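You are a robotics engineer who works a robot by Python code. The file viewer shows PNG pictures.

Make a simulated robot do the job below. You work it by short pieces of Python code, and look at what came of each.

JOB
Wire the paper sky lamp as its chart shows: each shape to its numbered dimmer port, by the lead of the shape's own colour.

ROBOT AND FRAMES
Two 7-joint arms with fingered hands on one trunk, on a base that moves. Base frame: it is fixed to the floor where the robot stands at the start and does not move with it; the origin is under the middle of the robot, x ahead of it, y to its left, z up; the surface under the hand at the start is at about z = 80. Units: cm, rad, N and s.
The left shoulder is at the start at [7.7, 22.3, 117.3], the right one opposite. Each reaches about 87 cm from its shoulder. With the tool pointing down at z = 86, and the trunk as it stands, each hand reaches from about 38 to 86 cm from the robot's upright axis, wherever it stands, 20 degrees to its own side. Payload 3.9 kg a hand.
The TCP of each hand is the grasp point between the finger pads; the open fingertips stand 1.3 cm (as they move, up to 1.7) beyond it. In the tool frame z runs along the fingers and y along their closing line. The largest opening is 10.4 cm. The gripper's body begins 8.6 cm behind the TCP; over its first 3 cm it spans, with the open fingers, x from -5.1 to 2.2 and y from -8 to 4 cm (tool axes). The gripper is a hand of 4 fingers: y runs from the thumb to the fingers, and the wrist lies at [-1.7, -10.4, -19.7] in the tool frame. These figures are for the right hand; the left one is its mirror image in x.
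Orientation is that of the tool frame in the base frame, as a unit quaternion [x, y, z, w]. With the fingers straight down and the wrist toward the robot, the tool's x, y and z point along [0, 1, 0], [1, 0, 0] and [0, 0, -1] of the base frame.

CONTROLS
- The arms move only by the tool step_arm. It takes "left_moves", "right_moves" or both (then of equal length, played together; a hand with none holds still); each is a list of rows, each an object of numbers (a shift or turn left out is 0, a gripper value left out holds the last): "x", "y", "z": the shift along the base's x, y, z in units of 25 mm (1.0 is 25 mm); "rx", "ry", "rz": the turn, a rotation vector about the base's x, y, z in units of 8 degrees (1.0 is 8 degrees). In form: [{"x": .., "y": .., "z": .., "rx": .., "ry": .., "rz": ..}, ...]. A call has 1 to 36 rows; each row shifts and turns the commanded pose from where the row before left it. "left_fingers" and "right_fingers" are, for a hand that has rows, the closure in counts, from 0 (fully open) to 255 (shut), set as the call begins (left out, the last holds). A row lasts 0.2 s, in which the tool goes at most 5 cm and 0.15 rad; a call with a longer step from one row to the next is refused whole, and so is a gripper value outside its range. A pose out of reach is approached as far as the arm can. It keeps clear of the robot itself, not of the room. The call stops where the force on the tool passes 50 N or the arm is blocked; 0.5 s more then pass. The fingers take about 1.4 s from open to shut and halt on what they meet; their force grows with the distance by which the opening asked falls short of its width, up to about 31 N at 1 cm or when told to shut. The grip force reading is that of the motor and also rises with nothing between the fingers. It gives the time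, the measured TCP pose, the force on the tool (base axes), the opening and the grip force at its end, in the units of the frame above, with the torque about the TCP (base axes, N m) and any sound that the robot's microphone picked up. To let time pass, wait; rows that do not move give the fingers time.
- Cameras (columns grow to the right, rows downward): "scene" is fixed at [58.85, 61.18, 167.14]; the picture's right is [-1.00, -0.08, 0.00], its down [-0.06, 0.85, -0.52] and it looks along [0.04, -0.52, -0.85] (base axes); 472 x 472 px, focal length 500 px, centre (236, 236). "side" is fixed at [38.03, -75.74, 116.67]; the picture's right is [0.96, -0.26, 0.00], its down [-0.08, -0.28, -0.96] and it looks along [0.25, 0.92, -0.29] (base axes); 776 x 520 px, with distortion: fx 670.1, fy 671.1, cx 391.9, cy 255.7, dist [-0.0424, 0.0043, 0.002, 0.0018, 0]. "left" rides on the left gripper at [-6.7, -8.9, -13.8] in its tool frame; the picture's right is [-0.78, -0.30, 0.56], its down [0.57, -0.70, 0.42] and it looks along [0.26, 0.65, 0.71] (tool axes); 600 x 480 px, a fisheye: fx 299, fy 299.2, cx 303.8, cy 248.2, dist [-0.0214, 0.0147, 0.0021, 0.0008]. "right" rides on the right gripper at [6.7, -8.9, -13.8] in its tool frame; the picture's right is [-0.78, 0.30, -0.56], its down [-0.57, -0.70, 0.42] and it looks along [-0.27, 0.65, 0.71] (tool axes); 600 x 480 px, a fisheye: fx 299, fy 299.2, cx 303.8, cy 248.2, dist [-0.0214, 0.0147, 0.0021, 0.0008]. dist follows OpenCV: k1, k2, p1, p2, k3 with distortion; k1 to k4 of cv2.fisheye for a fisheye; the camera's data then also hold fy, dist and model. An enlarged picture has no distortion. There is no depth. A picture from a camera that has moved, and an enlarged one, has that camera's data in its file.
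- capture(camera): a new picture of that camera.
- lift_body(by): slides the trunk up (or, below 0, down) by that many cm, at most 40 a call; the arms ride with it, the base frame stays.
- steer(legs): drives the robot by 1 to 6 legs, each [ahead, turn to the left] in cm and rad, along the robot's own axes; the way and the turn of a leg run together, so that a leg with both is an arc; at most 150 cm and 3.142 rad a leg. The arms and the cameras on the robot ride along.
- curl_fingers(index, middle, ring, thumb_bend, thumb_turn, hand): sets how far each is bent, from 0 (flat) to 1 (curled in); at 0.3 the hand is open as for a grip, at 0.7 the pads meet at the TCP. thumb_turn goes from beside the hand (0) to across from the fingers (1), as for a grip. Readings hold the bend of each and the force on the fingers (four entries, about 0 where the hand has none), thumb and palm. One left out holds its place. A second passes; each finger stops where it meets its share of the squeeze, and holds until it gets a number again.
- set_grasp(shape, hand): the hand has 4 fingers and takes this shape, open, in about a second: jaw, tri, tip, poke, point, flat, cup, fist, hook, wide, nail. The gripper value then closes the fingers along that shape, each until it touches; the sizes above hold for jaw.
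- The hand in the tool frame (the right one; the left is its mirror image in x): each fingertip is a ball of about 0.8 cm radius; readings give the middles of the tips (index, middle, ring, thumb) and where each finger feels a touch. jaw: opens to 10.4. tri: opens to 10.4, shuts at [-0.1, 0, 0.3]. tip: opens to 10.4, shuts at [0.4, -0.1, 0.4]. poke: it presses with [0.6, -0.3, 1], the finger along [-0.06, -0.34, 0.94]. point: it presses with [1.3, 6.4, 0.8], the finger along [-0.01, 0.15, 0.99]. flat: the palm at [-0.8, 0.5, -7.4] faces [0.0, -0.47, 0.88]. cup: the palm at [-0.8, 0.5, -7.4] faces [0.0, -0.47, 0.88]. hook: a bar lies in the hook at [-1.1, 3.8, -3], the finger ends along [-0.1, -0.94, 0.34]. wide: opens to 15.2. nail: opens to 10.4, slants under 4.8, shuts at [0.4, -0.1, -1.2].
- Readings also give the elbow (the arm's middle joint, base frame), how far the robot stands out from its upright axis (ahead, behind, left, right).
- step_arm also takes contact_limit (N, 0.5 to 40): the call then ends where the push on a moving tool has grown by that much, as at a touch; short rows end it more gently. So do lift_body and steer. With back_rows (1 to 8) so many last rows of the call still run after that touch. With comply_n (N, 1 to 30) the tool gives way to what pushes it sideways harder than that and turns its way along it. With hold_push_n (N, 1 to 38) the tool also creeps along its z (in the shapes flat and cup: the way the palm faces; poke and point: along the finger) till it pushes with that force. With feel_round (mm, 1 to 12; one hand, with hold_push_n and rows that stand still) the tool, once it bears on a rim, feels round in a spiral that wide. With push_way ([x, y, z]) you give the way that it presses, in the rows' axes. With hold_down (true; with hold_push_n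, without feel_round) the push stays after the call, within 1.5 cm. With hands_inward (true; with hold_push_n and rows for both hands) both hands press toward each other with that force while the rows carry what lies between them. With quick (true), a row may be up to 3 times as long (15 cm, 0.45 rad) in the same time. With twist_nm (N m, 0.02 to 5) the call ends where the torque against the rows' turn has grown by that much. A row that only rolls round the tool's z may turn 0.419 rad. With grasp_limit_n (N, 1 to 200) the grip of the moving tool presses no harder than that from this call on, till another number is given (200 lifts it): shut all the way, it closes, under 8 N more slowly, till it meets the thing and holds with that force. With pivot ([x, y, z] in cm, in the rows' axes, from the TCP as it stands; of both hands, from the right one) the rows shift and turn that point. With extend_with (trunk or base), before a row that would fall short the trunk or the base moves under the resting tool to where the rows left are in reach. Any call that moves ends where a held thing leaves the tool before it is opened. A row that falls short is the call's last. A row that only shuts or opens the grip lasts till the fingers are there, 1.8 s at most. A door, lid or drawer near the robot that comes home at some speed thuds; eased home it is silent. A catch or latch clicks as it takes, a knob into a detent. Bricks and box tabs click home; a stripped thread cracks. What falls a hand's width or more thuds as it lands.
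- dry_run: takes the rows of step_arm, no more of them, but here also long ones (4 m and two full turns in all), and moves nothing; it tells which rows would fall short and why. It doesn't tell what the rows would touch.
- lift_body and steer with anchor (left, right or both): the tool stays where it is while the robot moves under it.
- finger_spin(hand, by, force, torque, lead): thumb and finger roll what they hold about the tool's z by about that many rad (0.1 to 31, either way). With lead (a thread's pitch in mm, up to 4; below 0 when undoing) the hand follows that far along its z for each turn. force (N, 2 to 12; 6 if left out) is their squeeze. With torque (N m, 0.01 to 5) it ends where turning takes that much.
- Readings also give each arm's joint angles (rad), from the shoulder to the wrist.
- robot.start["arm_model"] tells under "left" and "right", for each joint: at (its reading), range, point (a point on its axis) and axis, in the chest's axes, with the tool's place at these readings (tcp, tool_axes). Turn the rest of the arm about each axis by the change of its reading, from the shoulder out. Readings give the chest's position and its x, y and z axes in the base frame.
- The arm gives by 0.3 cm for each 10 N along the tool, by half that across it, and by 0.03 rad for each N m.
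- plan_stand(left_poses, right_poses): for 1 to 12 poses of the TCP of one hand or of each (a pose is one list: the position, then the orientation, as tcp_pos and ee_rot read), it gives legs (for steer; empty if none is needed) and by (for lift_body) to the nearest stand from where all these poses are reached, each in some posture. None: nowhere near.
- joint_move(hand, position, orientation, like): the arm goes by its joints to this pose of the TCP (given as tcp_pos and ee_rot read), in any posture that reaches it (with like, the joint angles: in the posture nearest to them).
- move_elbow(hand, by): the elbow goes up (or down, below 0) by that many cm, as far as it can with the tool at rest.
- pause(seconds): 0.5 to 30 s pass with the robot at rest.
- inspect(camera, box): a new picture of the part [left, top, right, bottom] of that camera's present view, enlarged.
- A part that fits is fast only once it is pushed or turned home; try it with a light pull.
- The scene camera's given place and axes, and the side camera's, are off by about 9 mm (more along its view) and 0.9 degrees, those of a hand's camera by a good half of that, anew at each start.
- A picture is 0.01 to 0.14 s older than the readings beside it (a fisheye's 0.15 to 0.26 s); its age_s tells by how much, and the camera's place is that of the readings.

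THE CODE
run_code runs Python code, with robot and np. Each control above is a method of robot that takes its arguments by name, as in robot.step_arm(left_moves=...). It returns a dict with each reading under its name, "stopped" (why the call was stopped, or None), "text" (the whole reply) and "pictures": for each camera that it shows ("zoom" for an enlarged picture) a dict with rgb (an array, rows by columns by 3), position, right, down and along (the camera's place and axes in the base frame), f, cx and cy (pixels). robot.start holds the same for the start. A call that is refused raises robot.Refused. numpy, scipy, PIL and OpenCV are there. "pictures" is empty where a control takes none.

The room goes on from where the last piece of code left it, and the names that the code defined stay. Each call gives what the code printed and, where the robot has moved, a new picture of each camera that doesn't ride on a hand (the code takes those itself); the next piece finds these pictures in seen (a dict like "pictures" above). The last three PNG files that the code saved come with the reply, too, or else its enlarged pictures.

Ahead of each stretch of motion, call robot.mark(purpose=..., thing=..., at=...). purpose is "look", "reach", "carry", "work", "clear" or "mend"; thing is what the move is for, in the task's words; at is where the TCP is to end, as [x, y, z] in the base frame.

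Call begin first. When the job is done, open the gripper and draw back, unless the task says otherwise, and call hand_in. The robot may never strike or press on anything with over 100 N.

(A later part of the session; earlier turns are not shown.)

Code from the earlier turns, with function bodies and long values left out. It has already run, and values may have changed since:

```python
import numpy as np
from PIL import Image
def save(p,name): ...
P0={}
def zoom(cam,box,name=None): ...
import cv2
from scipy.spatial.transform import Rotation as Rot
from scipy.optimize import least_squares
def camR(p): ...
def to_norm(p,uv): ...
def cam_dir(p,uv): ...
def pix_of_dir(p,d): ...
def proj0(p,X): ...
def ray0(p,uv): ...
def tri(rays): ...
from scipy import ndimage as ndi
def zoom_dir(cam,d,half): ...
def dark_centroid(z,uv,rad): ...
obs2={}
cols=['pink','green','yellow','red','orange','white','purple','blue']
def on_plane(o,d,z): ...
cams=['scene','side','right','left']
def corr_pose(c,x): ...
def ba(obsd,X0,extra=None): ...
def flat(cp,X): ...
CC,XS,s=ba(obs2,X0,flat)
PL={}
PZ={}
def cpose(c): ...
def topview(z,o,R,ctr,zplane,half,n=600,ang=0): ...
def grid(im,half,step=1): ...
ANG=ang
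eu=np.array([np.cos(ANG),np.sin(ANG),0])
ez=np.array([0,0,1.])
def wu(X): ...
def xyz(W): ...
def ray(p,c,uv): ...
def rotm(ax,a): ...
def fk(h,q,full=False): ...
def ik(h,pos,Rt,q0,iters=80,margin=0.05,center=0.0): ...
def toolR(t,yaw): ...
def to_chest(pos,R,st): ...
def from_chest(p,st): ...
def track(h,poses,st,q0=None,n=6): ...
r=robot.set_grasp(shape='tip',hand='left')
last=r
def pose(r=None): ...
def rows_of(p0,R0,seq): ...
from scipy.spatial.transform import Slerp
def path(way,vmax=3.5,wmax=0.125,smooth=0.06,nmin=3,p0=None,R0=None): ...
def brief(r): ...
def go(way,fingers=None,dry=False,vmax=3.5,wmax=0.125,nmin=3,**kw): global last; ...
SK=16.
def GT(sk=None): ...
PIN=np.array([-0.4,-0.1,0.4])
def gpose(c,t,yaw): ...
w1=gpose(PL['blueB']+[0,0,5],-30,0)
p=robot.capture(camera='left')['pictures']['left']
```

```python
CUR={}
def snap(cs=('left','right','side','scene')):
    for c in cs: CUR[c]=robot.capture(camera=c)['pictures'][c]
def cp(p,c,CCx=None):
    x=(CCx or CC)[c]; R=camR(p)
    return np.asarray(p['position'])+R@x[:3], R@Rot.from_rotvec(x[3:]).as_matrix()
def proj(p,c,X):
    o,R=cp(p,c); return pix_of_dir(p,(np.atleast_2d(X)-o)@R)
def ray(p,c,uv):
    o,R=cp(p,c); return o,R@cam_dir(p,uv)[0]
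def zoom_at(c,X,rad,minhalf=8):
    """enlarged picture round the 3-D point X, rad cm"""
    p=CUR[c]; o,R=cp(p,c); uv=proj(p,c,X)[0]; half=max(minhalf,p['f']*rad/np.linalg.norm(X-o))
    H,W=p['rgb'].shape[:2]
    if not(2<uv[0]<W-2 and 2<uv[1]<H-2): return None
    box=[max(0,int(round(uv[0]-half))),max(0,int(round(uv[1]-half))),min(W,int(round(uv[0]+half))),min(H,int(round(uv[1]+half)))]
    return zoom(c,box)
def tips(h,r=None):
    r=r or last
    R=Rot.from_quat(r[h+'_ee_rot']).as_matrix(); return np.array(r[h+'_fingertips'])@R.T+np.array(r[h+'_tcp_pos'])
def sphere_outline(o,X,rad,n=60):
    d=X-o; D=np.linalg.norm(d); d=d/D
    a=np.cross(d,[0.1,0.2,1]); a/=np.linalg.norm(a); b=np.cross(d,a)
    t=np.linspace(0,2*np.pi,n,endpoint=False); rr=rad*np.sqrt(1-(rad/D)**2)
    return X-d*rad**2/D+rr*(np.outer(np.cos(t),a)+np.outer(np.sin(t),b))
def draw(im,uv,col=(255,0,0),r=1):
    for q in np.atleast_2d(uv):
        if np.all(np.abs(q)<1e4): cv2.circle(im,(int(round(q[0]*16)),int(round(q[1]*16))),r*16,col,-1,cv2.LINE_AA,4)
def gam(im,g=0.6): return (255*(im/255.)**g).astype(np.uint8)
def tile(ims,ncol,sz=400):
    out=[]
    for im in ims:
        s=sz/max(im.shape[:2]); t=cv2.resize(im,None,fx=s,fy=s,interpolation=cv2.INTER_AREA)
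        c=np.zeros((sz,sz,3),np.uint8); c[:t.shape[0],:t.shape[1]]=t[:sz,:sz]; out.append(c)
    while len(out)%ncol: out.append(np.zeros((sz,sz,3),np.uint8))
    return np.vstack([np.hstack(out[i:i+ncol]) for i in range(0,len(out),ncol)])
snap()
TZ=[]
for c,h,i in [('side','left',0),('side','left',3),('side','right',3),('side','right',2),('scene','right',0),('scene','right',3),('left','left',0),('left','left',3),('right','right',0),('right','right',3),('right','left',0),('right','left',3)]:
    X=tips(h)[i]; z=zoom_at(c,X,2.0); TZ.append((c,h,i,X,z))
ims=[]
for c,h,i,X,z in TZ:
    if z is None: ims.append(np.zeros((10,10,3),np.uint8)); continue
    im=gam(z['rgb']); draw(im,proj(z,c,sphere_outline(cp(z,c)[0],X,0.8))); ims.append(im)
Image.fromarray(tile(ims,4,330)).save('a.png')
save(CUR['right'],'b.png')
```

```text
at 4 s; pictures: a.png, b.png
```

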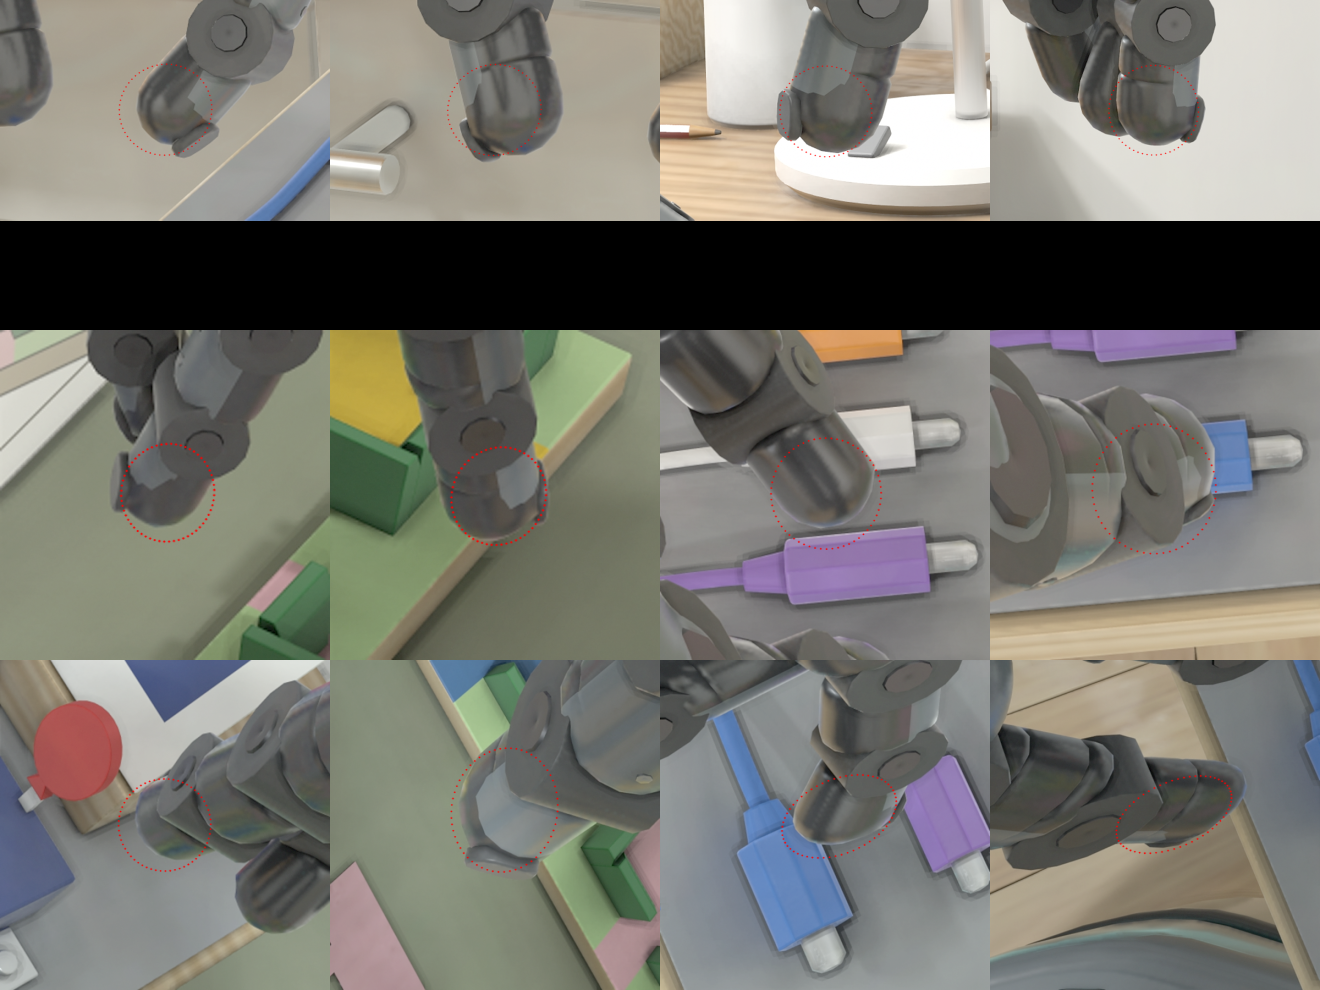

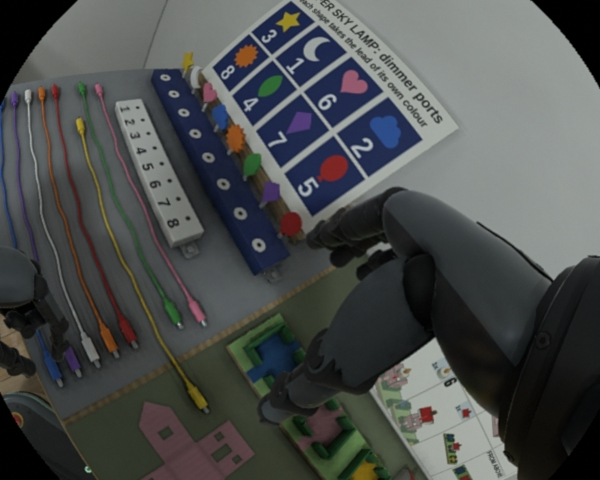

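```python
from scipy.spatial import ConvexHull
DIM=dict(af=1.15,L=2.6,pin=0.92,pr=0.27,bl=0.8,b0=0.385,b1=0.28)
def ring(r,x,n,ph=0.5):
    t=(np.arange(n)+ph)*2*np.pi/n
    return np.c_[np.full(n,x),r*np.cos(t),r*np.sin(t)]
def plug_parts():
    D=DIM; rc=D['af']/2/np.cos(np.pi/8); h=D['L']/2
    return [np.vstack([ring(rc,h,8),ring(rc,-h,8)]),
            np.vstack([ring(D['b0'],-h,16),ring(D['b1'],-h-D['bl'],16)]),
            np.vstack([ring(D['pr'],h,16),ring(D['pr'],h+D['pin']-0.16,16),ring(0.16,h+D['pin'],16)])]
def frame_of(a,side=None):
    a=a/np.linalg.norm(a)
    y=np.cross(ez,a) if side is None else side-a*(side@a)
    y=y/np.linalg.norm(y); return np.array([a,y,np.cross(a,y)]).T
def sil(z,c,C,F,step=0.08):
    """silhouette samples: model points, picture normals, part index"""
    parts=plug_parts(); polys=[]; hs=[]
    for V in parts:
        uv=proj(z,c,C+V@F.T); h=ConvexHull(uv).vertices; hs.append((V[h],uv[h])); polys.append(uv[h].astype(np.float32))
    M=[];N=[];K=[]
    sc=pxcm(z,c,C)
    for k,(V,uv) in enumerate(hs):
        for i in range(len(V)):
            j=(i+1)%len(V); e=uv[j]-uv[i]; l=np.linalg.norm(e)
            if l<1e-6: continue
            n=np.array([e[1],-e[0]])/l; m=max(1,int(round(l/sc/step)))
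            for t in (np.arange(m)+0.5)/m:
                q=uv[i]+e*t+n*0.04*sc
                if any(cv2.pointPolygonTest(polys[kk],(float(q[0]),float(q[1])),False)>=0 for kk in range(3) if kk!=k): continue
                X=V[i]+(V[j]-V[i])*t
                if k==1 and X[0]<-DIM['L']/2-DIM['bl']+1e-3: continue
                M.append(X);N.append(n);K.append(k)
    return np.array(M),np.array(N),np.array(K)
def pxcm(z,c,C):
    o,R=cp(z,c); d=C-o; d/=np.linalg.norm(d); a=np.cross(d,[0.3,0.2,1]); a/=np.linalg.norm(a); b=np.cross(d,a)
    u=proj(z,c,np.array([C,C+0.1*a,C+0.1*b])); return np.sqrt(abs(np.linalg.det(u[1:]-u[0])))*10
REF={}
def chroma(rgb):
    rgb=np.asarray(rgb,float)+4; return rgb/rgb.sum(-1,keepdims=True)-1/3
def like(z,col,c):
    im=cv2.GaussianBlur(z['rgb'].astype(np.float32),(0,0),1.0); ch=chroma(im); ref=REF[col]
    if col=='white':
        l=im.mean(2); hi=np.percentile(l[np.linalg.norm(ch,axis=2)<0.06],97)
        return np.clip((l/hi-0.45)/0.35,0,1)*np.exp(-(np.linalg.norm(ch,axis=2)/0.09)**4)
    m=np.linalg.norm(ref); s=ch@ref/m**2; off=np.linalg.norm(ch-s[...,None]*ref,axis=2)/m
    return np.clip(s*1.25-0.15,0,1)*np.exp(-(off/(0.15+0.35*np.clip(s,0,1.5)))**4)*np.clip((im.max(2)-25)/20,0,1)
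def edges(z,c,C,F,Lk,rng,usepin=True):
    M,N,K=sil(z,c,C,F); sc=pxcm(z,c,C); uv=proj(z,c,C+M@F.T)
    s=np.linspace(-rng,rng,61)*sc; dl=max(1.5,0.03*sc); H,W=Lk.shape
    G=cv2.GaussianBlur(z['rgb'].astype(np.float32).mean(2),(0,0),1.0)
    def samp(I,off): 
        q=uv[:,None,:]+N[:,None,:]*(s+off)[None,:,None]
        return ndi.map_coordinates(I,[q[...,1],q[...,0]],order=1,mode='nearest')
    g=samp(Lk,-dl)-samp(Lk,dl)
    a,b=samp(G,-dl),samp(G,dl); gp=np.abs(a-b)/(a+b+20)*3*(1-samp(Lk,-dl)*0)
    g[K==2]=gp[K==2]
    gw=g*np.exp(-0.5*(s/(rng*sc*0.8))**2); j=gw.argmax(1); i=np.arange(len(j))
    st=g[i,j]
    wgt=np.clip(gw-0.6*gw.max(1,keepdims=True),0,None)*(np.abs(s[None]-s[j][:,None])<2.5*dl)
    sj=(wgt*s).sum(1)/np.maximum(wgt.sum(1),1e-9)
    ok=(st>0.3)&(j>0)&(j<60)&(uv[:,0]>2)&(uv[:,0]<W-3)&(uv[:,1]>2)&(uv[:,1]<H-3)
    if not usepin or rng>0.13: ok&=K<2
    return M[ok],N[ok],(uv+N*sj[:,None])[ok],sc
def fit_plug(col,views,C,F,sigC=(1,1,1),sigA=(0.3,0.3),rngs=(0.45,0.3,0.2,0.12,0.08),usepin=True):
    """views: list of (zoom, cam). sigC along the plug's axes, sigA about its y and z"""
    C0=np.array(C,float);F0=F.copy(); v=np.zeros(5)
    def ps(v): return C0+F0@v[:3],F0@Rot.from_rotvec([0,v[3],v[4]]).as_matrix()
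    Ls=[like(z,col,c) for z,c in views]
    for rng in rngs:
        C,F=ps(v); E=[edges(z,c,C,F,Lk,rng,usepin) for (z,c),Lk in zip(views,Ls)]
        def res(v):
            C,F=ps(v); r=[v/np.r_[sigC,sigA]*0.5]
            for (z,c),(M,N,Q,sc) in zip(views,E):
                if len(M): r.append(((proj(z,c,C+M@F.T)-Q)*N).sum(1)/sc/max(0.03,rng/4))
            return np.concatenate(r)
        s=least_squares(res,v,loss='cauchy',f_scale=1.0); v=s.x
    C,F=ps(v)
    info=[(c,len(e[0]),round(float(np.median(np.abs(((proj(z,c,C+e[0]@F.T)-e[2])*e[1]).sum(1)/e[3]))),3) if len(e[0]) else None) for (z,c),e in zip(views,E)]
    return C,F,info,E
def overlay(z,c,C,F,g=0.8,extra=None):
    im=gam(z['rgb'],g); M,N,K=sil(z,c,C,F); draw(im,proj(z,c,C+M@F.T),(0,255,255),2)
    if extra is not None: draw(im,proj(z,c,extra),(255,0,0),3)
    return im
for col in cols:
    z=PZ[(col+'B','right')]; q=proj(z,'right',PL[col+'B'])[0].astype(int)
    REF[col]=chroma(z['rgb'][q[1]-8:q[1]+8,q[0]-8:q[0]+8].reshape(-1,3).mean(0)); print(col,REF[col])
PF={}; ims=[]
for e,sg in (('A',1),('B',-1)):
    for col in cols:
        k=col+e; vs=[(PZ[(k,c)],c) for c in (['scene','side','left'] if e=='A' else ['scene','side','right']) if (k,c) in PZ]
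        C,F,info,E=fit_plug(col,vs,PL[k],frame_of(sg*eu),sigC=(1,1,0.3),sigA=(0.02,0.2))
        PF[k]=(C,F); print(k,wu(C),wu(F[:,0]),info)
        if col in('white','blue'): ims+=[overlay(z,c,C,F) for z,c in vs]
Image.fromarray(tile(ims,3,330)).save('a.png')
```

```text
pink [ 0.087 -0.071 -0.016]
green [-0.085  0.162 -0.077]
yellow [ 0.118  0.075 -0.193]
red [ 0.257 -0.123 -0.134]
orange [ 0.196 -0.02  -0.176]
white [-0.005  0.007 -0.002]
purple [-0.016 -0.09   0.106]
blue [-0.143 -0.033  0.176]
pinkA [53.098 59.756 80.8  ] [-0.012  1.    -0.017] [('scene', 120, 0.015), ('side', 67, 0.016), ('left', 108, 0.01)]
greenA [49.873 60.879 80.786] [-0.017  1.    -0.022] [('scene', 123, 0.021), ('side', 56, 0.025), ('left', 103, 0.017)]
yellowA [48.132 50.618 80.765] [ 0.01   1.    -0.014] [('scene', 111, 0.013), ('side', 63, 0.018), ('left', 130, 0.007)]
redA [44.719 61.353 80.752] [ 0.008  1.    -0.025] [('scene', 121, 0.017), ('side', 66, 0.02), ('left', 103, 0.016)]
orangeA [42.138 61.354 80.75 ] [ 0.007  1.    -0.023] [('scene', 125, 0.011), ('side', 70, 0.014), ('left', 100, 0.012)]
whiteA [39.532 61.417 80.751] [ 0.012  1.    -0.019] [('scene', 106, 0.02), ('side', 28, 0.016), ('left', 102, 0.016)]
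purpleA [36.962 61.358 80.715] [ 0.004  1.    -0.017] [('scene', 123, 0.02), ('side', 71, 0.017), ('left', 97, 0.026)]
blueA [34.376 61.363 80.711] [-0.001  1.    -0.   ] [('scene', 123, 0.02), ('side', 70, 0.029), ('left', 98, 0.028)]
pinkB [54.024 15.52  80.772] [ 0.017 -1.     0.011] [('scene', 93, 0.007), ('side', 65, 0.02), ('right', 118, 0.013)]
greenB [51.015 16.686 80.737] [ 0.024 -1.     0.016] [('scene', 87, 0.022), ('side', 66, 0.026), ('right', 120, 0.018)]
yellowB [48.073  6.345 80.736] [-0.003 -1.     0.014] [('scene', 104, 0.012), ('side', 75, 0.018), ('right', 122, 0.007)]
redB [44.683 17.134 80.714] [-0.    -1.     0.016] [('scene', 107, 0.012), ('side', 78, 0.024), ('right', 114, 0.017)]
orangeB [42.091 17.133 80.712] [ 0.    -1.     0.013] [('scene', 108, 0.012), ('side', 80, 0.022), ('right', 116, 0.01)]
whiteB [39.498 17.13  80.697] [ 0.003 -1.     0.014] [('scene', 102, 0.011), ('side', 73, 0.015), ('right', 110, 0.011)]
purpleB [36.9   17.135 80.679] [ 0.003 -1.     0.014] [('scene', 106, 0.016), ('side', 79, 0.026), ('right', 110, 0.012)]
blueB [34.311 17.137 80.679] [ 0.004 -1.     0.003] [('scene', 106, 0.014), ('side', 85, 0.033), ('right', 106, 0.017)]
at 4 s; pictures: a.png
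```

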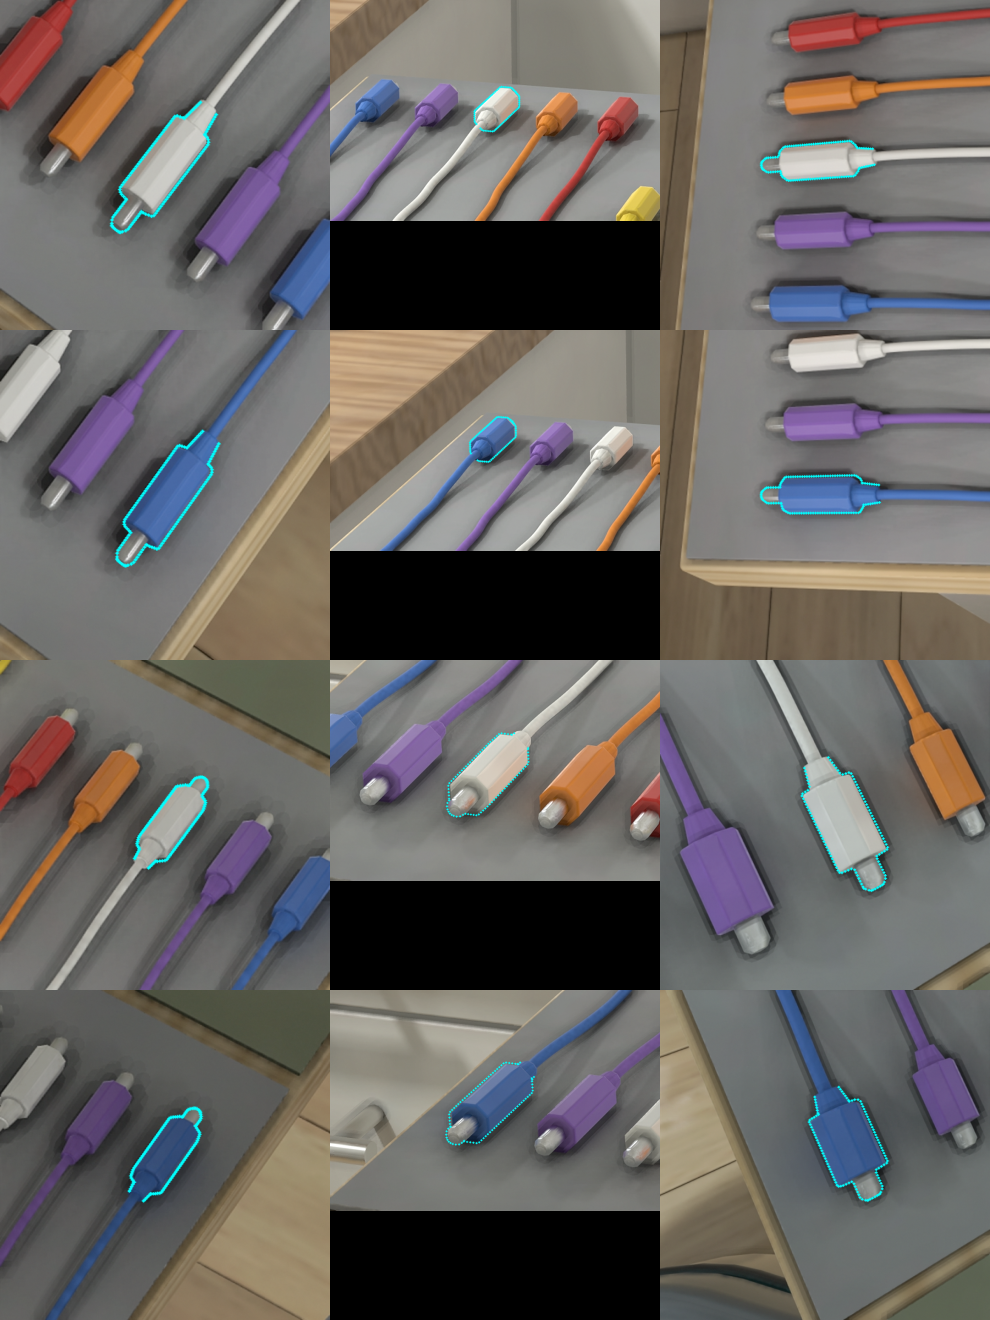

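```python
OBS=[]  # (cam, nominal pos, nominal R, key or 3-D point, direction, sigma in rad)
def add(z,c,key,d,sig): OBS.append((c,np.array(z['position'],float),camR(z),key,np.array(d),sig))
for (k,c),d in obs2.items(): add(P0[c],c,k,d,0.0004 if c in('left','right') else 0.0002)
def plug_dir(col,z,c,C,F,rngs=(0.45,0.3,0.2,0.12,0.08)):
    C2,F2,info,E=fit_plug(col,[(z,c)],C,F,sigC=(0.5,0.5,0.002),sigA=(0.005,0.01),rngs=rngs) if c!='side' else fit_plug(col,[(z,c)],C,F,sigC=(0.002,0.5,0.5),sigA=(0.005,0.01),rngs=rngs)
    o,R=cp(z,c); d=R.T@(C2-o); return d/np.linalg.norm(d),info,C2,F2
for (k,c),z in PZ.items():
    if k[-1]=='A' and c=='right' and k[:-1] in('orange','white','purple','blue'): continue
    C,F=PF[k]; a=F[:,0]*[1,1,0]; d,info,_,_=plug_dir(k[:-1],z,c,C,frame_of(a))
    add(z,c,k,d,0.03/np.linalg.norm(C-z['position']))
ims=[]
for col in cols[:-1]:
    k=col+'B'; C,F=PF[k]; z=zoom_at('left',C,3); d,info,C2,F2=plug_dir(col,z,'left',C,frame_of(F[:,0]*[1,1,0]),rngs=(0.7,0.45,0.3,0.2,0.12,0.08))
    print(k,info,wu(C2-C)); ims.append(overlay(z,'left',C2,F2))
    if col in('pink','green','yellow','purple'): add(z,'left',k,d,0.04/np.linalg.norm(C-z['position']))
SZ={}
for k in XS:
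    z=zoom_at('left',XS[k],2.0); SZ[k]=z
    im=gam(z['rgb'],0.8); draw(im,proj(z,'left',XS[k]),r=5); ims.append(im)
Image.fromarray(tile(ims,6,200)).save('a.png')
```

```text
pinkB [('left', 117, 0.014)] [-0.072 -0.036 -0.001]
greenB [('left', 123, 0.023)] [-0.043 -0.066 -0.001]
yellowB [('left', 123, 0.004)] [ 0.048  0.025 -0.   ]
redB [('left', 130, 0.013)] [ 0.004 -0.081 -0.001]
orangeB [('left', 97, 0.01)] [ 0.021 -0.08  -0.   ]
whiteB [('left', 69, 0.009)] [ 0.044 -0.069 -0.   ]
purpleB [('left', 128, 0.029)] [ 0.092 -0.081 -0.001]
at 4 s; pictures: a.png
```

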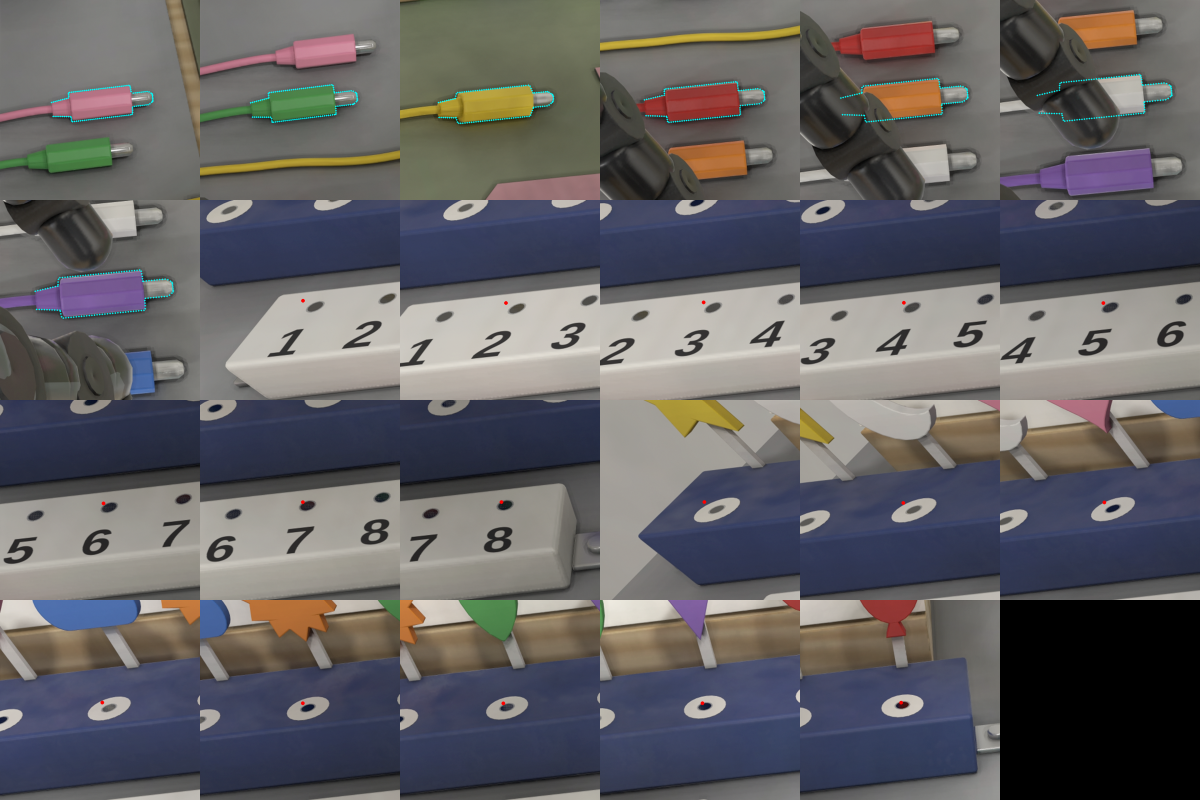

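```python
clicks=dict(D1=(315,306),D2=(517,308),D3=(713,307),D4=(911,307),D5=(1110,307),D6=(109,507),D7=(307,505),D8=(505,505),L1=(717,510),L2=(914,510),L3=(1113,509),L4=(109,708),L5=(308,708),L6=(507,707),L7=(705,706),L8=(902,705))
for k,uv in clicks.items():
    z=SZ[k]; q=(np.array(uv)%200)*3.0+1; cc,n,mm=dark_centroid(z,q,9)
    print(k,cc-q,n)
    if np.linalg.norm(cc-q)<6: add(z,'left',k,cam_dir(z,cc)[0],0.0006)
tc=[(181,105),(511,109),(831,106),(1160,107),(160,487),(494,494),(827,473),(1153,462),(175,820),(513,812)]
for (c,h,i,X,z),uv in zip(TZ,tc):
    s=max(z['rgb'].shape[:2])/330; q=(np.array(uv)%330)*s
    add(z,c,X,cam_dir(z,q)[0],0.09/np.linalg.norm(X-z['position']))
PK=[c+e for e in 'AB' for c in cols]
def unpack(v):
    C={c:v[6*i:6*i+6] for i,c in enumerate(cams)}; X={}
    for j,nm in enumerate('DL'):
        x,y,z_,a,s=v[24+5*j:29+5*j]
        for i in range(8): X[nm+str(i+1)]=np.array([x-np.cos(a)*s*i,y-np.sin(a)*s*i,z_])
    for j,k in enumerate(PK): X[k]=np.array([v[35+2*j],v[36+2*j],v[34]])
    return C,X
def solve_ba(v0,verbose=True):
    def res(v):
        C,X=unpack(v); Rc={c:Rot.from_rotvec(C[c][3:]).as_matrix() for c in cams}; r=[]
        for c,o,R,k,d,sig in OBS:
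            P=X[k] if isinstance(k,str) else k
            q=Rc[c].T@(R.T@(P-o)-C[c][:3]); q/=np.linalg.norm(q); r.append((q-d)/sig)
        for i,c in enumerate(cams):
            s=1 if i<2 else 0.55
            r+=[C[c][:3]/(s*np.array([.5,.5,.8])),C[c][3:]/(s*0.009)]
        return np.concatenate(r)
    s=least_squares(res,v0,loss='soft_l1',f_scale=2,x_scale='jac')
    cov=np.linalg.inv(s.jac.T@s.jac); sd=np.sqrt(np.diag(cov))
    C,X=unpack(s.x)
    if verbose:
        for i,c in enumerate(cams): print(c,C[c][:3],np.degrees(C[c][3:]),'sd',sd[6*i:6*i+3])
        print('D',s.x[24:29],sd[24:29]);print('L',s.x[29:34],sd[29:34]);print('plug z',s.x[34],sd[34],'cost',s.cost,len(OBS))
        e=np.linalg.norm(s.fun[:3*len(OBS)].reshape(-1,3),axis=1)
        for j in np.argsort(-e)[:8]: print('   ',OBS[j][0],OBS[j][3],round(e[j],1))
    return s.x,C,X
v0=np.r_[np.concatenate([CC[c] for c in cams]),XS['D1'],ANG,3.39,XS['L1'],ANG,5.58,80.7,np.concatenate([PF[k][0][:2] for k in PK])]
VB,CC,XA=solve_ba(v0)
for k in ['D1','D8','L1','L8']+PK: print(k,wu(XA[k]))
```

```text
D1 [-0.514  0.901] 959
D2 [-1.816  0.398] 934
D3 [-0.851  0.642] 952
D4 [1.934 0.396] 961
D5 [-0.471  0.062] 964
D6 [-0.413  0.009] 958
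D7 [0.14  1.016] 973
D8 [-0.909 -0.543] 967
L1 [-1.945 -3.036] 673
L2 [-2.165 -2.172] 679
L3 [-1.812 -2.653] 654
L4 [-1.432 -1.349] 674
L5 [-1.503 -1.527] 666
L6 [-1.873 -0.133] 693
L7 [-1.953  0.042] 685
L8 [-0.499 -0.776] 686
scene [ 0.777 -0.035 -1.577] [-0.195  0.314 -0.785] sd [0.124 0.148 0.093]
side [ 0.004  0.481 -0.592] [-0.135 -0.626  0.44 ] sd [0.077 0.051 0.076]
right [-0.    -0.423 -0.407] [ 0.399 -0.337  0.494] sd [0.056 0.052 0.044]
left [ 0.611 -0.013  0.023] [-0.58  -0.349  0.09 ] sd [0.038 0.048 0.045]
D [76.16  14.646 82.24   1.043  3.402] [0.056 0.05  0.051 0.001 0.003]
L [86.781 17.371 83.022  1.043  5.602] [0.065 0.055 0.052 0.001 0.005]
plug z 80.58503231886961 0.051219195158823935 cost 40.82871525719345 146
    side whiteA 4.3
    right [ 43.3  -17.8  102.64] 1.7
    left L8 1.3
    left L7 1.3
    left L1 1.2
    side [ 55.24 -21.31 102.81] 1.2
    left greenA 1.0
    left purpleB 1.0
D1 [58.202 51.257 82.24 ]
D8 [58.296 27.444 82.24 ]
L1 [65.973 58.994 83.022]
L8 [66.125 19.782 83.022]
pinkA [52.69  59.953 80.585]
greenA [49.441 61.08  80.585]
yellowA [47.739 50.728 80.585]
redA [44.255 61.506 80.585]
orangeA [41.657 61.51  80.585]
whiteA [39.072 61.564 80.585]
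purpleA [36.452 61.496 80.585]
blueA [33.85  61.484 80.585]
pinkB [53.806 15.536 80.585]
greenB [50.775 16.676 80.585]
yellowB [47.874  6.313 80.585]
redB [44.419 17.107 80.585]
orangeB [41.823 17.09  80.585]
whiteB [39.222 17.064 80.585]
purpleB [36.625 17.068 80.585]
blueB [34.015 17.07  80.585]
at 4 s; pictures: none, as the robot has not moved
```

```python
ANG=VB[27]
eu=np.array([np.cos(ANG),np.sin(ANG),0]); ew=np.array([np.sin(ANG),-np.cos(ANG),0]); WB=np.array([ew,eu,ez]).T
for k in ['D1','D8','L1','L8']+PK: print(k,wu(XA[k]))
ti=np.array([-0.76,1.3,0.44]); tt=np.array([0.02,-1.46,0.32]); PIN=(ti+tt)/2
gy=(ti-tt)/np.linalg.norm(ti-tt); gx=np.cross(gy,ez); gx/=np.linalg.norm(gx); G=np.array([gx,gy,np.cross(gx,gy)]).T
def gpose(c,t,yaw):
    R=toolR(t,yaw)@G.T
    return np.asarray(c)-R@PIN,R
def pinch(r=None):
    T=tips('left',r); return (T[0]+T[3])/2
c=XA['blueB']+0.3*eu-0.27*ew; c[2]=82.6
go([gpose(c,-30,0)],fingers=217,vmax=1.5)
print(wu(tips('left')))
snap(('left','side','right'))
ims=[]
for cam in ('left','side','right'):
    z=zoom_at(cam,XA['blueB']+[0,0,1.5],4); ims.append(overlay(z,cam,XA['blueB'],frame_of(-eu)))
Image.fromarray(tile(ims,3,450)).save('a.png')
```

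```text
D1 [58.404 51.027 82.24 ]
D8 [58.404 27.214 82.24 ]
L1 [66.205 58.734 83.022]
L8 [66.202 19.521 83.022]
pinkA [52.926 59.745 80.585]
greenA [49.682 60.884 80.585]
yellowA [47.939 50.539 80.585]
redA [44.497 61.331 80.585]
orangeA [41.899 61.345 80.585]
whiteA [39.314 61.41  80.585]
purpleA [36.694 61.352 80.585]
blueA [34.092 61.35  80.585]
pinkB [53.867 15.324 80.585]
greenB [50.841 16.476 80.585]
yellowB [47.898  6.124 80.585]
redB [44.486 16.932 80.585]
orangeB [41.89  16.925 80.585]
whiteB [39.289 16.909 80.585]
purpleB [36.692 16.923 80.585]
blueB [34.082 16.936 80.585]
t 5.7 stopped None tcp(w,u,z) [33.816 17.863 82.7  ] F [0.7 0.6 0. ] Tq [-0.03, -0.02, 0.0] width 1.62 grip 0.1 ff [0.1, 0.0, 0.0, 0.1, 0.0, 0.0]
   tips [-0.85, 1.47, 0.41] [-0.02, -1.56, 0.3] q [-0.028, 0.504, -0.78, 2.328, 0.318, -1.204, 0.894] elbow [-10.  34.  91.] chest [-0.05, 0.02, 117.22]
   > left joints allow a turn about the tool's z of: [4.189, -1.047]
   err [ 0.043  0.111 -0.039] [ 0.08  0.27 -0.29]
[[35.474 17.322 82.607]
 [33.064 20.967 86.133]
 [32.171 22.863 85.913]
 [32.33  17.306 82.616]]
at 6 s; pictures: scene, side, a.png
```

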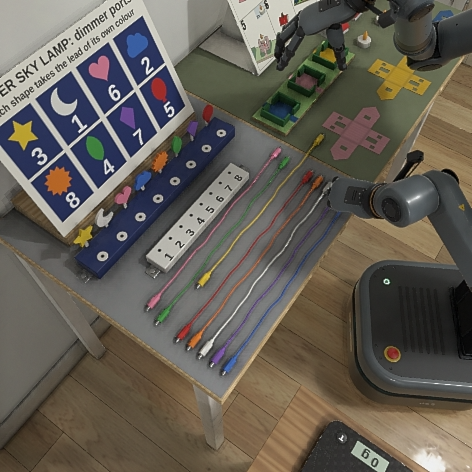

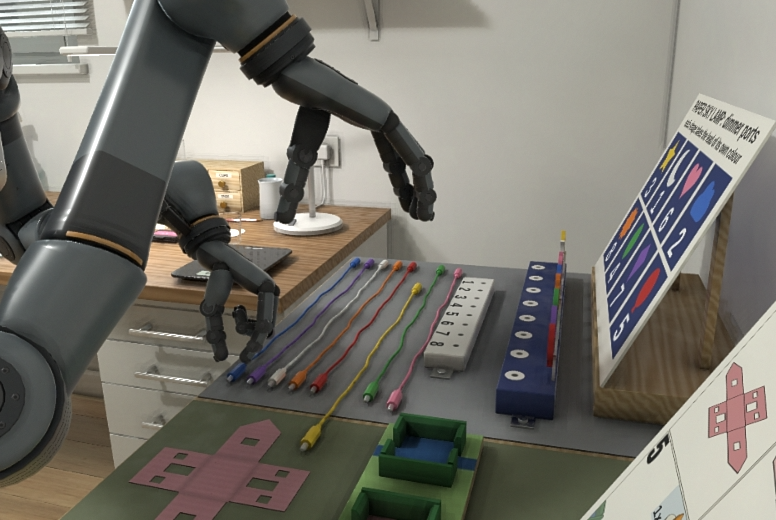

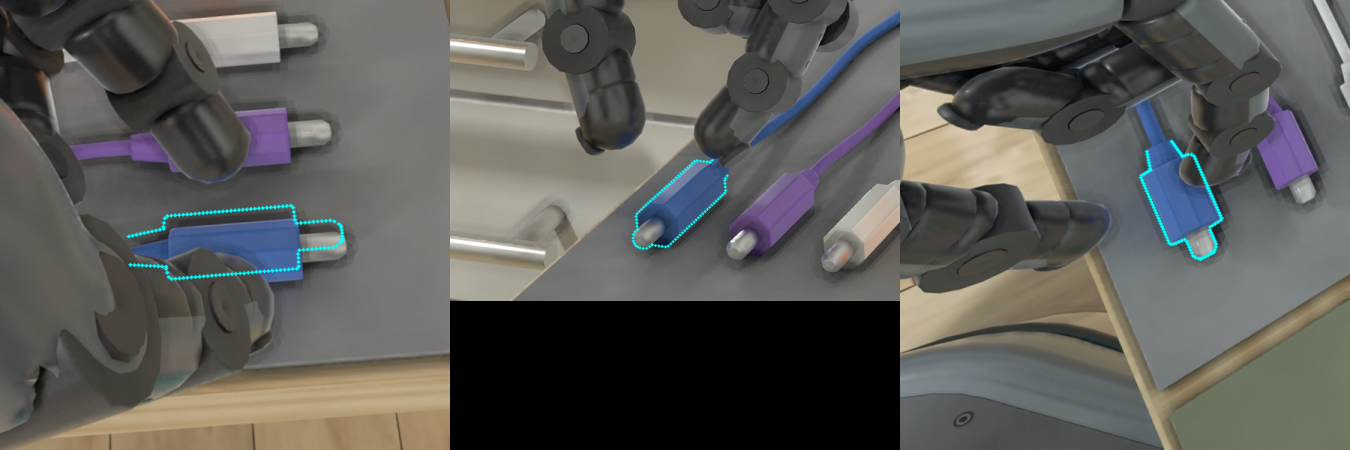

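```python
old=CUR['left']
snap(('left','side','right'))
print(old['position'],old['age_s'],CUR['left']['position'],CUR['left']['age_s'],Rot.from_matrix(camR(old)@camR(CUR['left']).T).as_rotvec())
ims=[]
for col in ['purple','red','green','pink','yellow']:
    k=col+'B'; z=zoom_at('left',XA[k],3); d,info,C2,F2=plug_dir(col,z,'left',XA[k],frame_of(-eu),rngs=(0.45,0.3,0.2,0.12,0.08))
    print(k,info,wu(C2-XA[k])); ims.append(overlay(z,'left',XA[k],frame_of(-eu)))
z=zoom_at('side',pinch(),3); im=gam(z['rgb'])
for X in tips('left')[[0,3]]: draw(im,proj(z,'side',sphere_outline(cp(z,'side')[0],X,0.8)))
ims.append(im)
Image.fromarray(tile(ims,3,420)).save('a.png')
```

```text
[31.36  1.05 98.89] 0.193 [31.36  1.05 98.89] 0.193 [0. 0. 0.]
purpleB [('left', 88, 0.01)] [-0.293 -0.052 -0.   ]
redB [('left', 128, 0.01)] [-0.397 -0.07  -0.001]
greenB [('left', 123, 0.024)] [-0.523 -0.074 -0.001]
pinkB [('left', 116, 0.014)] [-0.598 -0.063 -0.001]
yellowB [('left', 119, 0.013)] [-0.546  0.101 -0.001]
at 6 s; pictures: a.png
```

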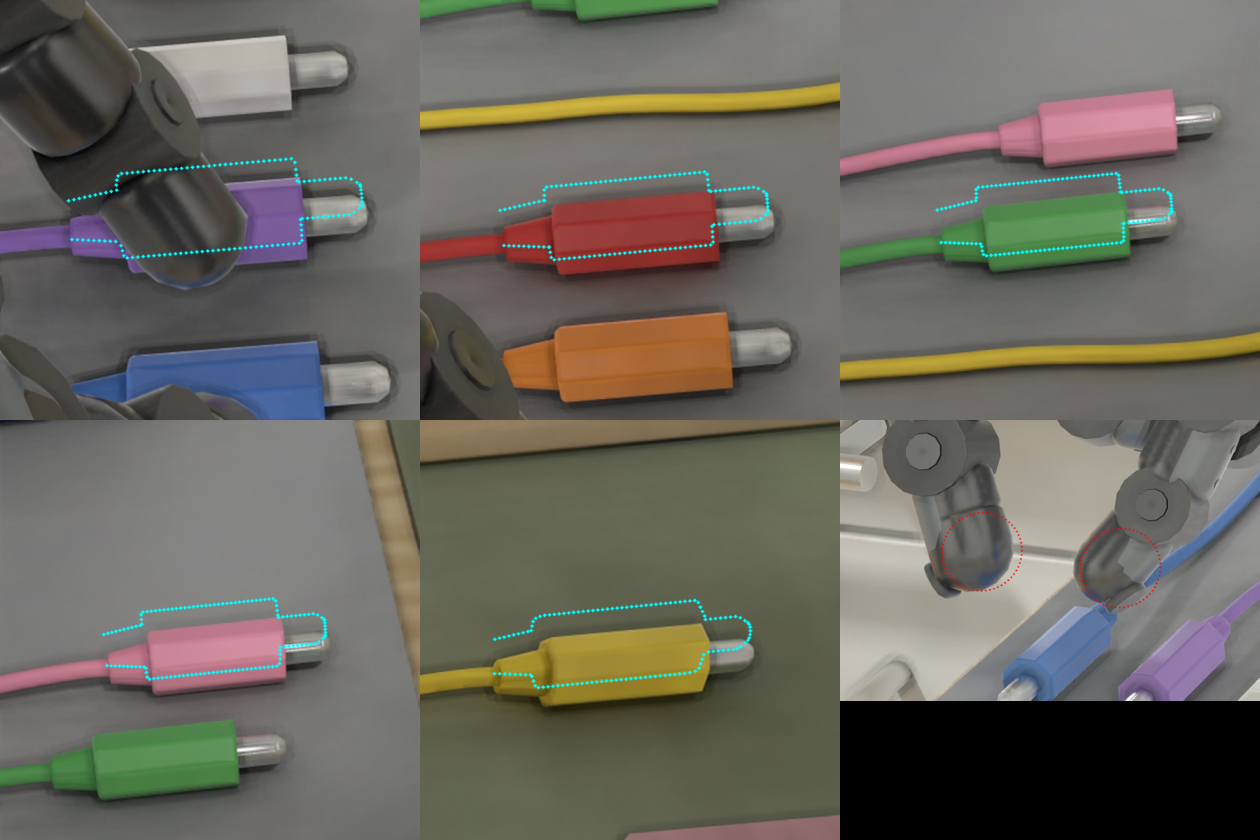

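```python
last=robot.pause(seconds=0.5); brief(last)
snap(('left','side','right','scene'))
print(CUR['left']['position'],CUR['left']['age_s'])
ims=[]; NEW=[]
for col in ['purple','red','orange','green','pink','yellow']:
    k=col+'B'; z=zoom_at('left',XA[k],3); d,info,C2,F2=plug_dir(col,z,'left',XA[k],frame_of(-eu),rngs=(0.45,0.3,0.2,0.12,0.08))
    print(k,info,wu(C2-XA[k])); ims.append(overlay(z,'left',XA[k],frame_of(-eu))); NEW.append((z,k,d,0.03/np.linalg.norm(XA[k]-z['position'])))
for k in XS:
    z=zoom_at('left',XA[k],2.0); q=proj(z,'left',XA[k])[0]
    im=gam(z['rgb'],0.8); draw(im,q,r=5); ims.append(im); SZ[k]=z
Image.fromarray(tile(ims,6,200)).save('a.png')
for q,r_ in [(last['left_joint angles'],last)]:
    p,R=fk('left',np.array(q)); p=p+np.array(r_['chest position']); p1,R1=pose(r_)
    print('fk-read',p-p1,np.degrees(Rot.from_matrix(R@R1.T).as_rotvec()))
```

```text
t 6.2 stopped None tcp(w,u,z) [33.819 17.877 82.67 ] F [-0.5  0.1 -0.2] Tq [0.01, 0.03, -0.01] width 1.62 grip 0.1 ff [0.1, 0.1, 0.1, 0.0, 0.1, 0.0]
   tips [-0.85, 1.47, 0.41] [-0.02, -1.56, 0.3] q [-0.03, 0.504, -0.778, 2.327, 0.318, -1.203, 0.894] elbow [-10.  34.  91.] chest [-0.05, 0.01, 117.22]
[31.37  1.06 98.86] 0.202
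purpleB [('left', 78, 0.01)] [-0.041 -0.083 -0.   ]
redB [('left', 127, 0.005)] [-0.021 -0.106  0.   ]
orangeB [('left', 132, 0.007)] [-0.016 -0.094 -0.   ]
greenB [('left', 123, 0.017)] [-0.042 -0.108 -0.001]
pinkB [('left', 116, 0.011)] [-0.068 -0.099 -0.   ]
yellowB [('left', 121, 0.009)] [-0.118 -0.096 -0.   ]
fk-read [-0.14  -0.021  0.015] [0.032 0.076 0.025]
at 6 s; pictures: scene, side, a.png
```

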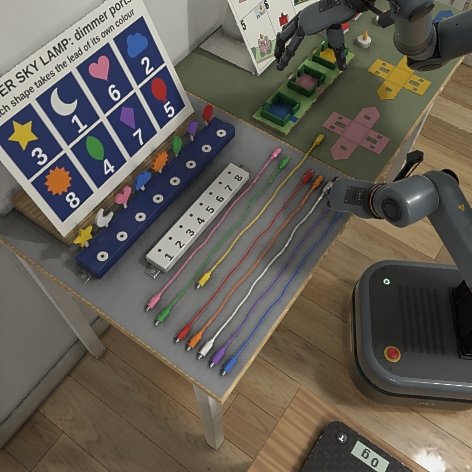

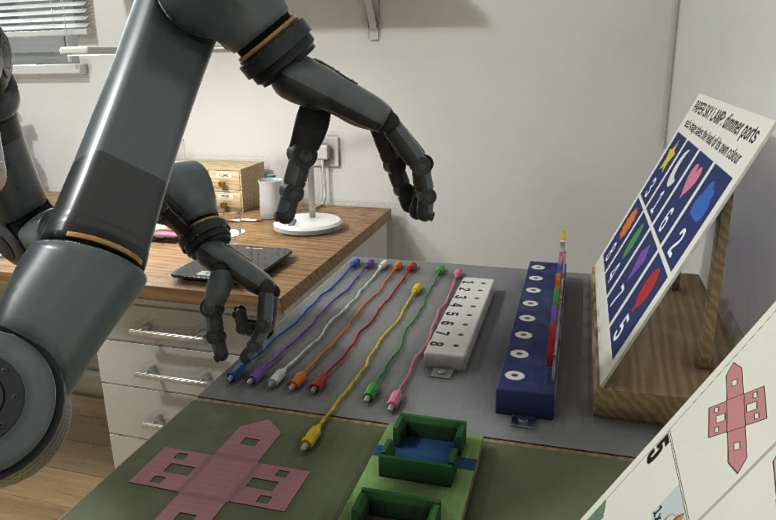

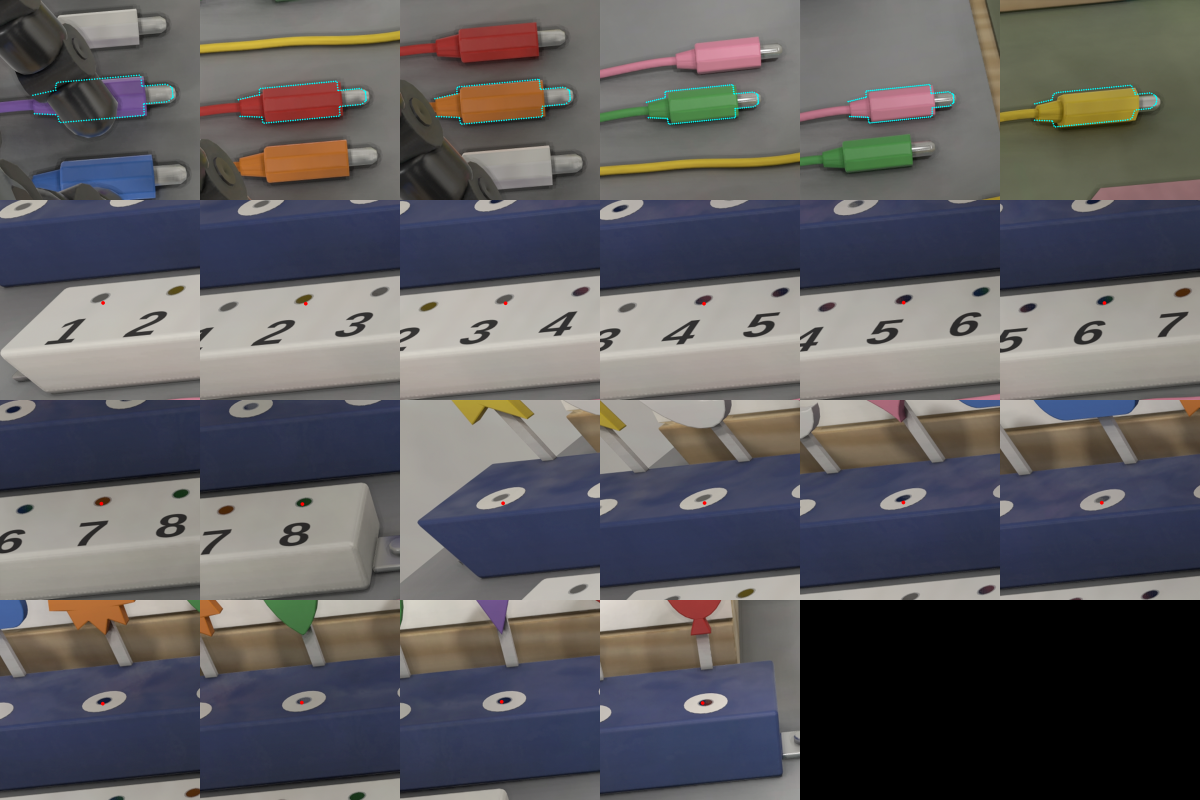

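```python
hov=[o for o in OBS if o[0]=='left' and np.linalg.norm(o[1]-P0['left']['position'])>5 and isinstance(o[3],str)]
OBS=[o for o in OBS if not any(o is h for h in hov)]
for z,k,d,s in NEW: add(z,'left',k,d,s)
for k,z in SZ.items():
    q=proj(z,'left',XA[k])[0]+[0,-8]; cc,n,mm=dark_centroid(z,q,10)
    if n<1500 and np.linalg.norm(cc-q)<16: add(z,'left',k,cam_dir(z,cc)[0],0.0008)
    else: print('skip',k,n,cc-q)
VB,CC,XA=solve_ba(VB)
for k in ['D1','D8','L1','L8','blueB','purpleB']: print(k,wu(XA[k]))
def go(way,fingers=None,dry=False,vmax=3.5,wmax=0.125,nmin=3,hold=0,**kw):
    global last
    p0,R0=pose(); seq=path(way,vmax,wmax,nmin=nmin); rows=rows_of(p0,R0,seq)+[dict(x=0.0)]*hold
    if dry:
        r=robot.dry_run(left_moves=rows); print(len(rows),'rows;',r['text']); return r
    if fingers is not None: kw['left_fingers']=int(fingers)
    r=robot.step_arm(left_moves=rows,**kw); last=r; brief(r)
    p,R=pose(); print('   err',wu(p-seq[-1][0]),np.degrees(Rot.from_matrix(R@seq[-1][1].T).as_rotvec()).round(2))
    return r
```

```text
scene [ 0.667 -0.077 -1.828] [-0.19   0.28  -0.484] sd [0.125 0.149 0.091]
side [-0.299  0.413 -0.95 ] [-0.203 -0.335  0.377] sd [0.085 0.051 0.074]
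right [-0.067 -0.411 -0.512] [0.315 0.003 0.649] sd [0.057 0.052 0.044]
left [0.433 0.173 0.294] [-0.113 -0.097  0.066] sd [0.038 0.049 0.051]
D [76.411 14.511 82.2    1.038  3.411] [0.057 0.052 0.052 0.001 0.003]
L [87.079 17.191 83.012  1.038  5.618] [0.066 0.058 0.053 0.001 0.005]
plug z 80.48992784839955 0.05192368058540894 cost 34.98780986032459 148
    side whiteA 4.2
    right [ 43.3  -17.8  102.64] 2.5
    side [ 55.24 -21.31 102.81] 1.2
    left yellowB 1.1
    side [36.762 -1.7   85.789] 1.1
    scene [ 43.3  -17.8  102.64] 1.1
    right [ 55.15 -16.59 102.47] 1.1
    left whiteA 1.0
D1 [58.688 51.038 82.2  ]
D8 [58.575 27.16  82.2  ]
L1 [66.553 58.728 83.012]
L8 [66.367 19.4   83.012]
blueB [34.121 16.961 80.49 ]
purpleB [36.731 16.937 80.49 ]
at 6 s; pictures: none, as the robot has not moved
```

```python
p,R=pose()
go([(p+[0,0,-1.95]-0.04*ew,R)],vmax=0.5,contact_limit=2.5,hold=1)
print(wu(tips('left')))
snap(('left','side','right'))
ims=[]
for cam in ('left','side','right'):
    z=zoom_at(cam,XA['blueB']+[0,0,1.0],3.5); ims.append(gam(z['rgb'],0.7))
Image.fromarray(tile(ims,3,450)).save('a.png')
```

```text
t 7.9 stopped stopped in row 6 (left hand): the force on the tool changed by as much as was asked; the commanded pose now lies on the row's line, as far along as the tool got tcp(w,u,z) [33.775 17.794 81.24 ] F [ 0.2 -0.5  1.3] Tq [-0.01, 0.05, -0.02] width 1.66 grip 0.0 ff [0.1, 0.0, 0.1, 0.1, 0.6, 0.0]
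   tips [-0.85, 1.47, 0.41] [0.01, -1.74, 0.31] q [-0.047, 0.504, -0.791, 2.293, 0.295, -1.157, 0.885] elbow [-11.  34.  91.] chest [-0.07, 0.01, 117.21]
   > left joints allow a turn about the tool's z of: [4.189, -1.047]
   > stopped in row 6 (left hand): the force on the tool changed by as much as was asked; the commanded pose now lies on the row's line, as far along as the tool got
   err [-0.004 -0.084  0.52 ] [ 0.09 -0.19  0.3 ]
[[35.437 17.261 81.148]
 [33.    20.883 84.681]
 [32.099 22.775 84.464]
 [32.112 17.202 81.146]]
at 8 s; pictures: scene, side, a.png
```

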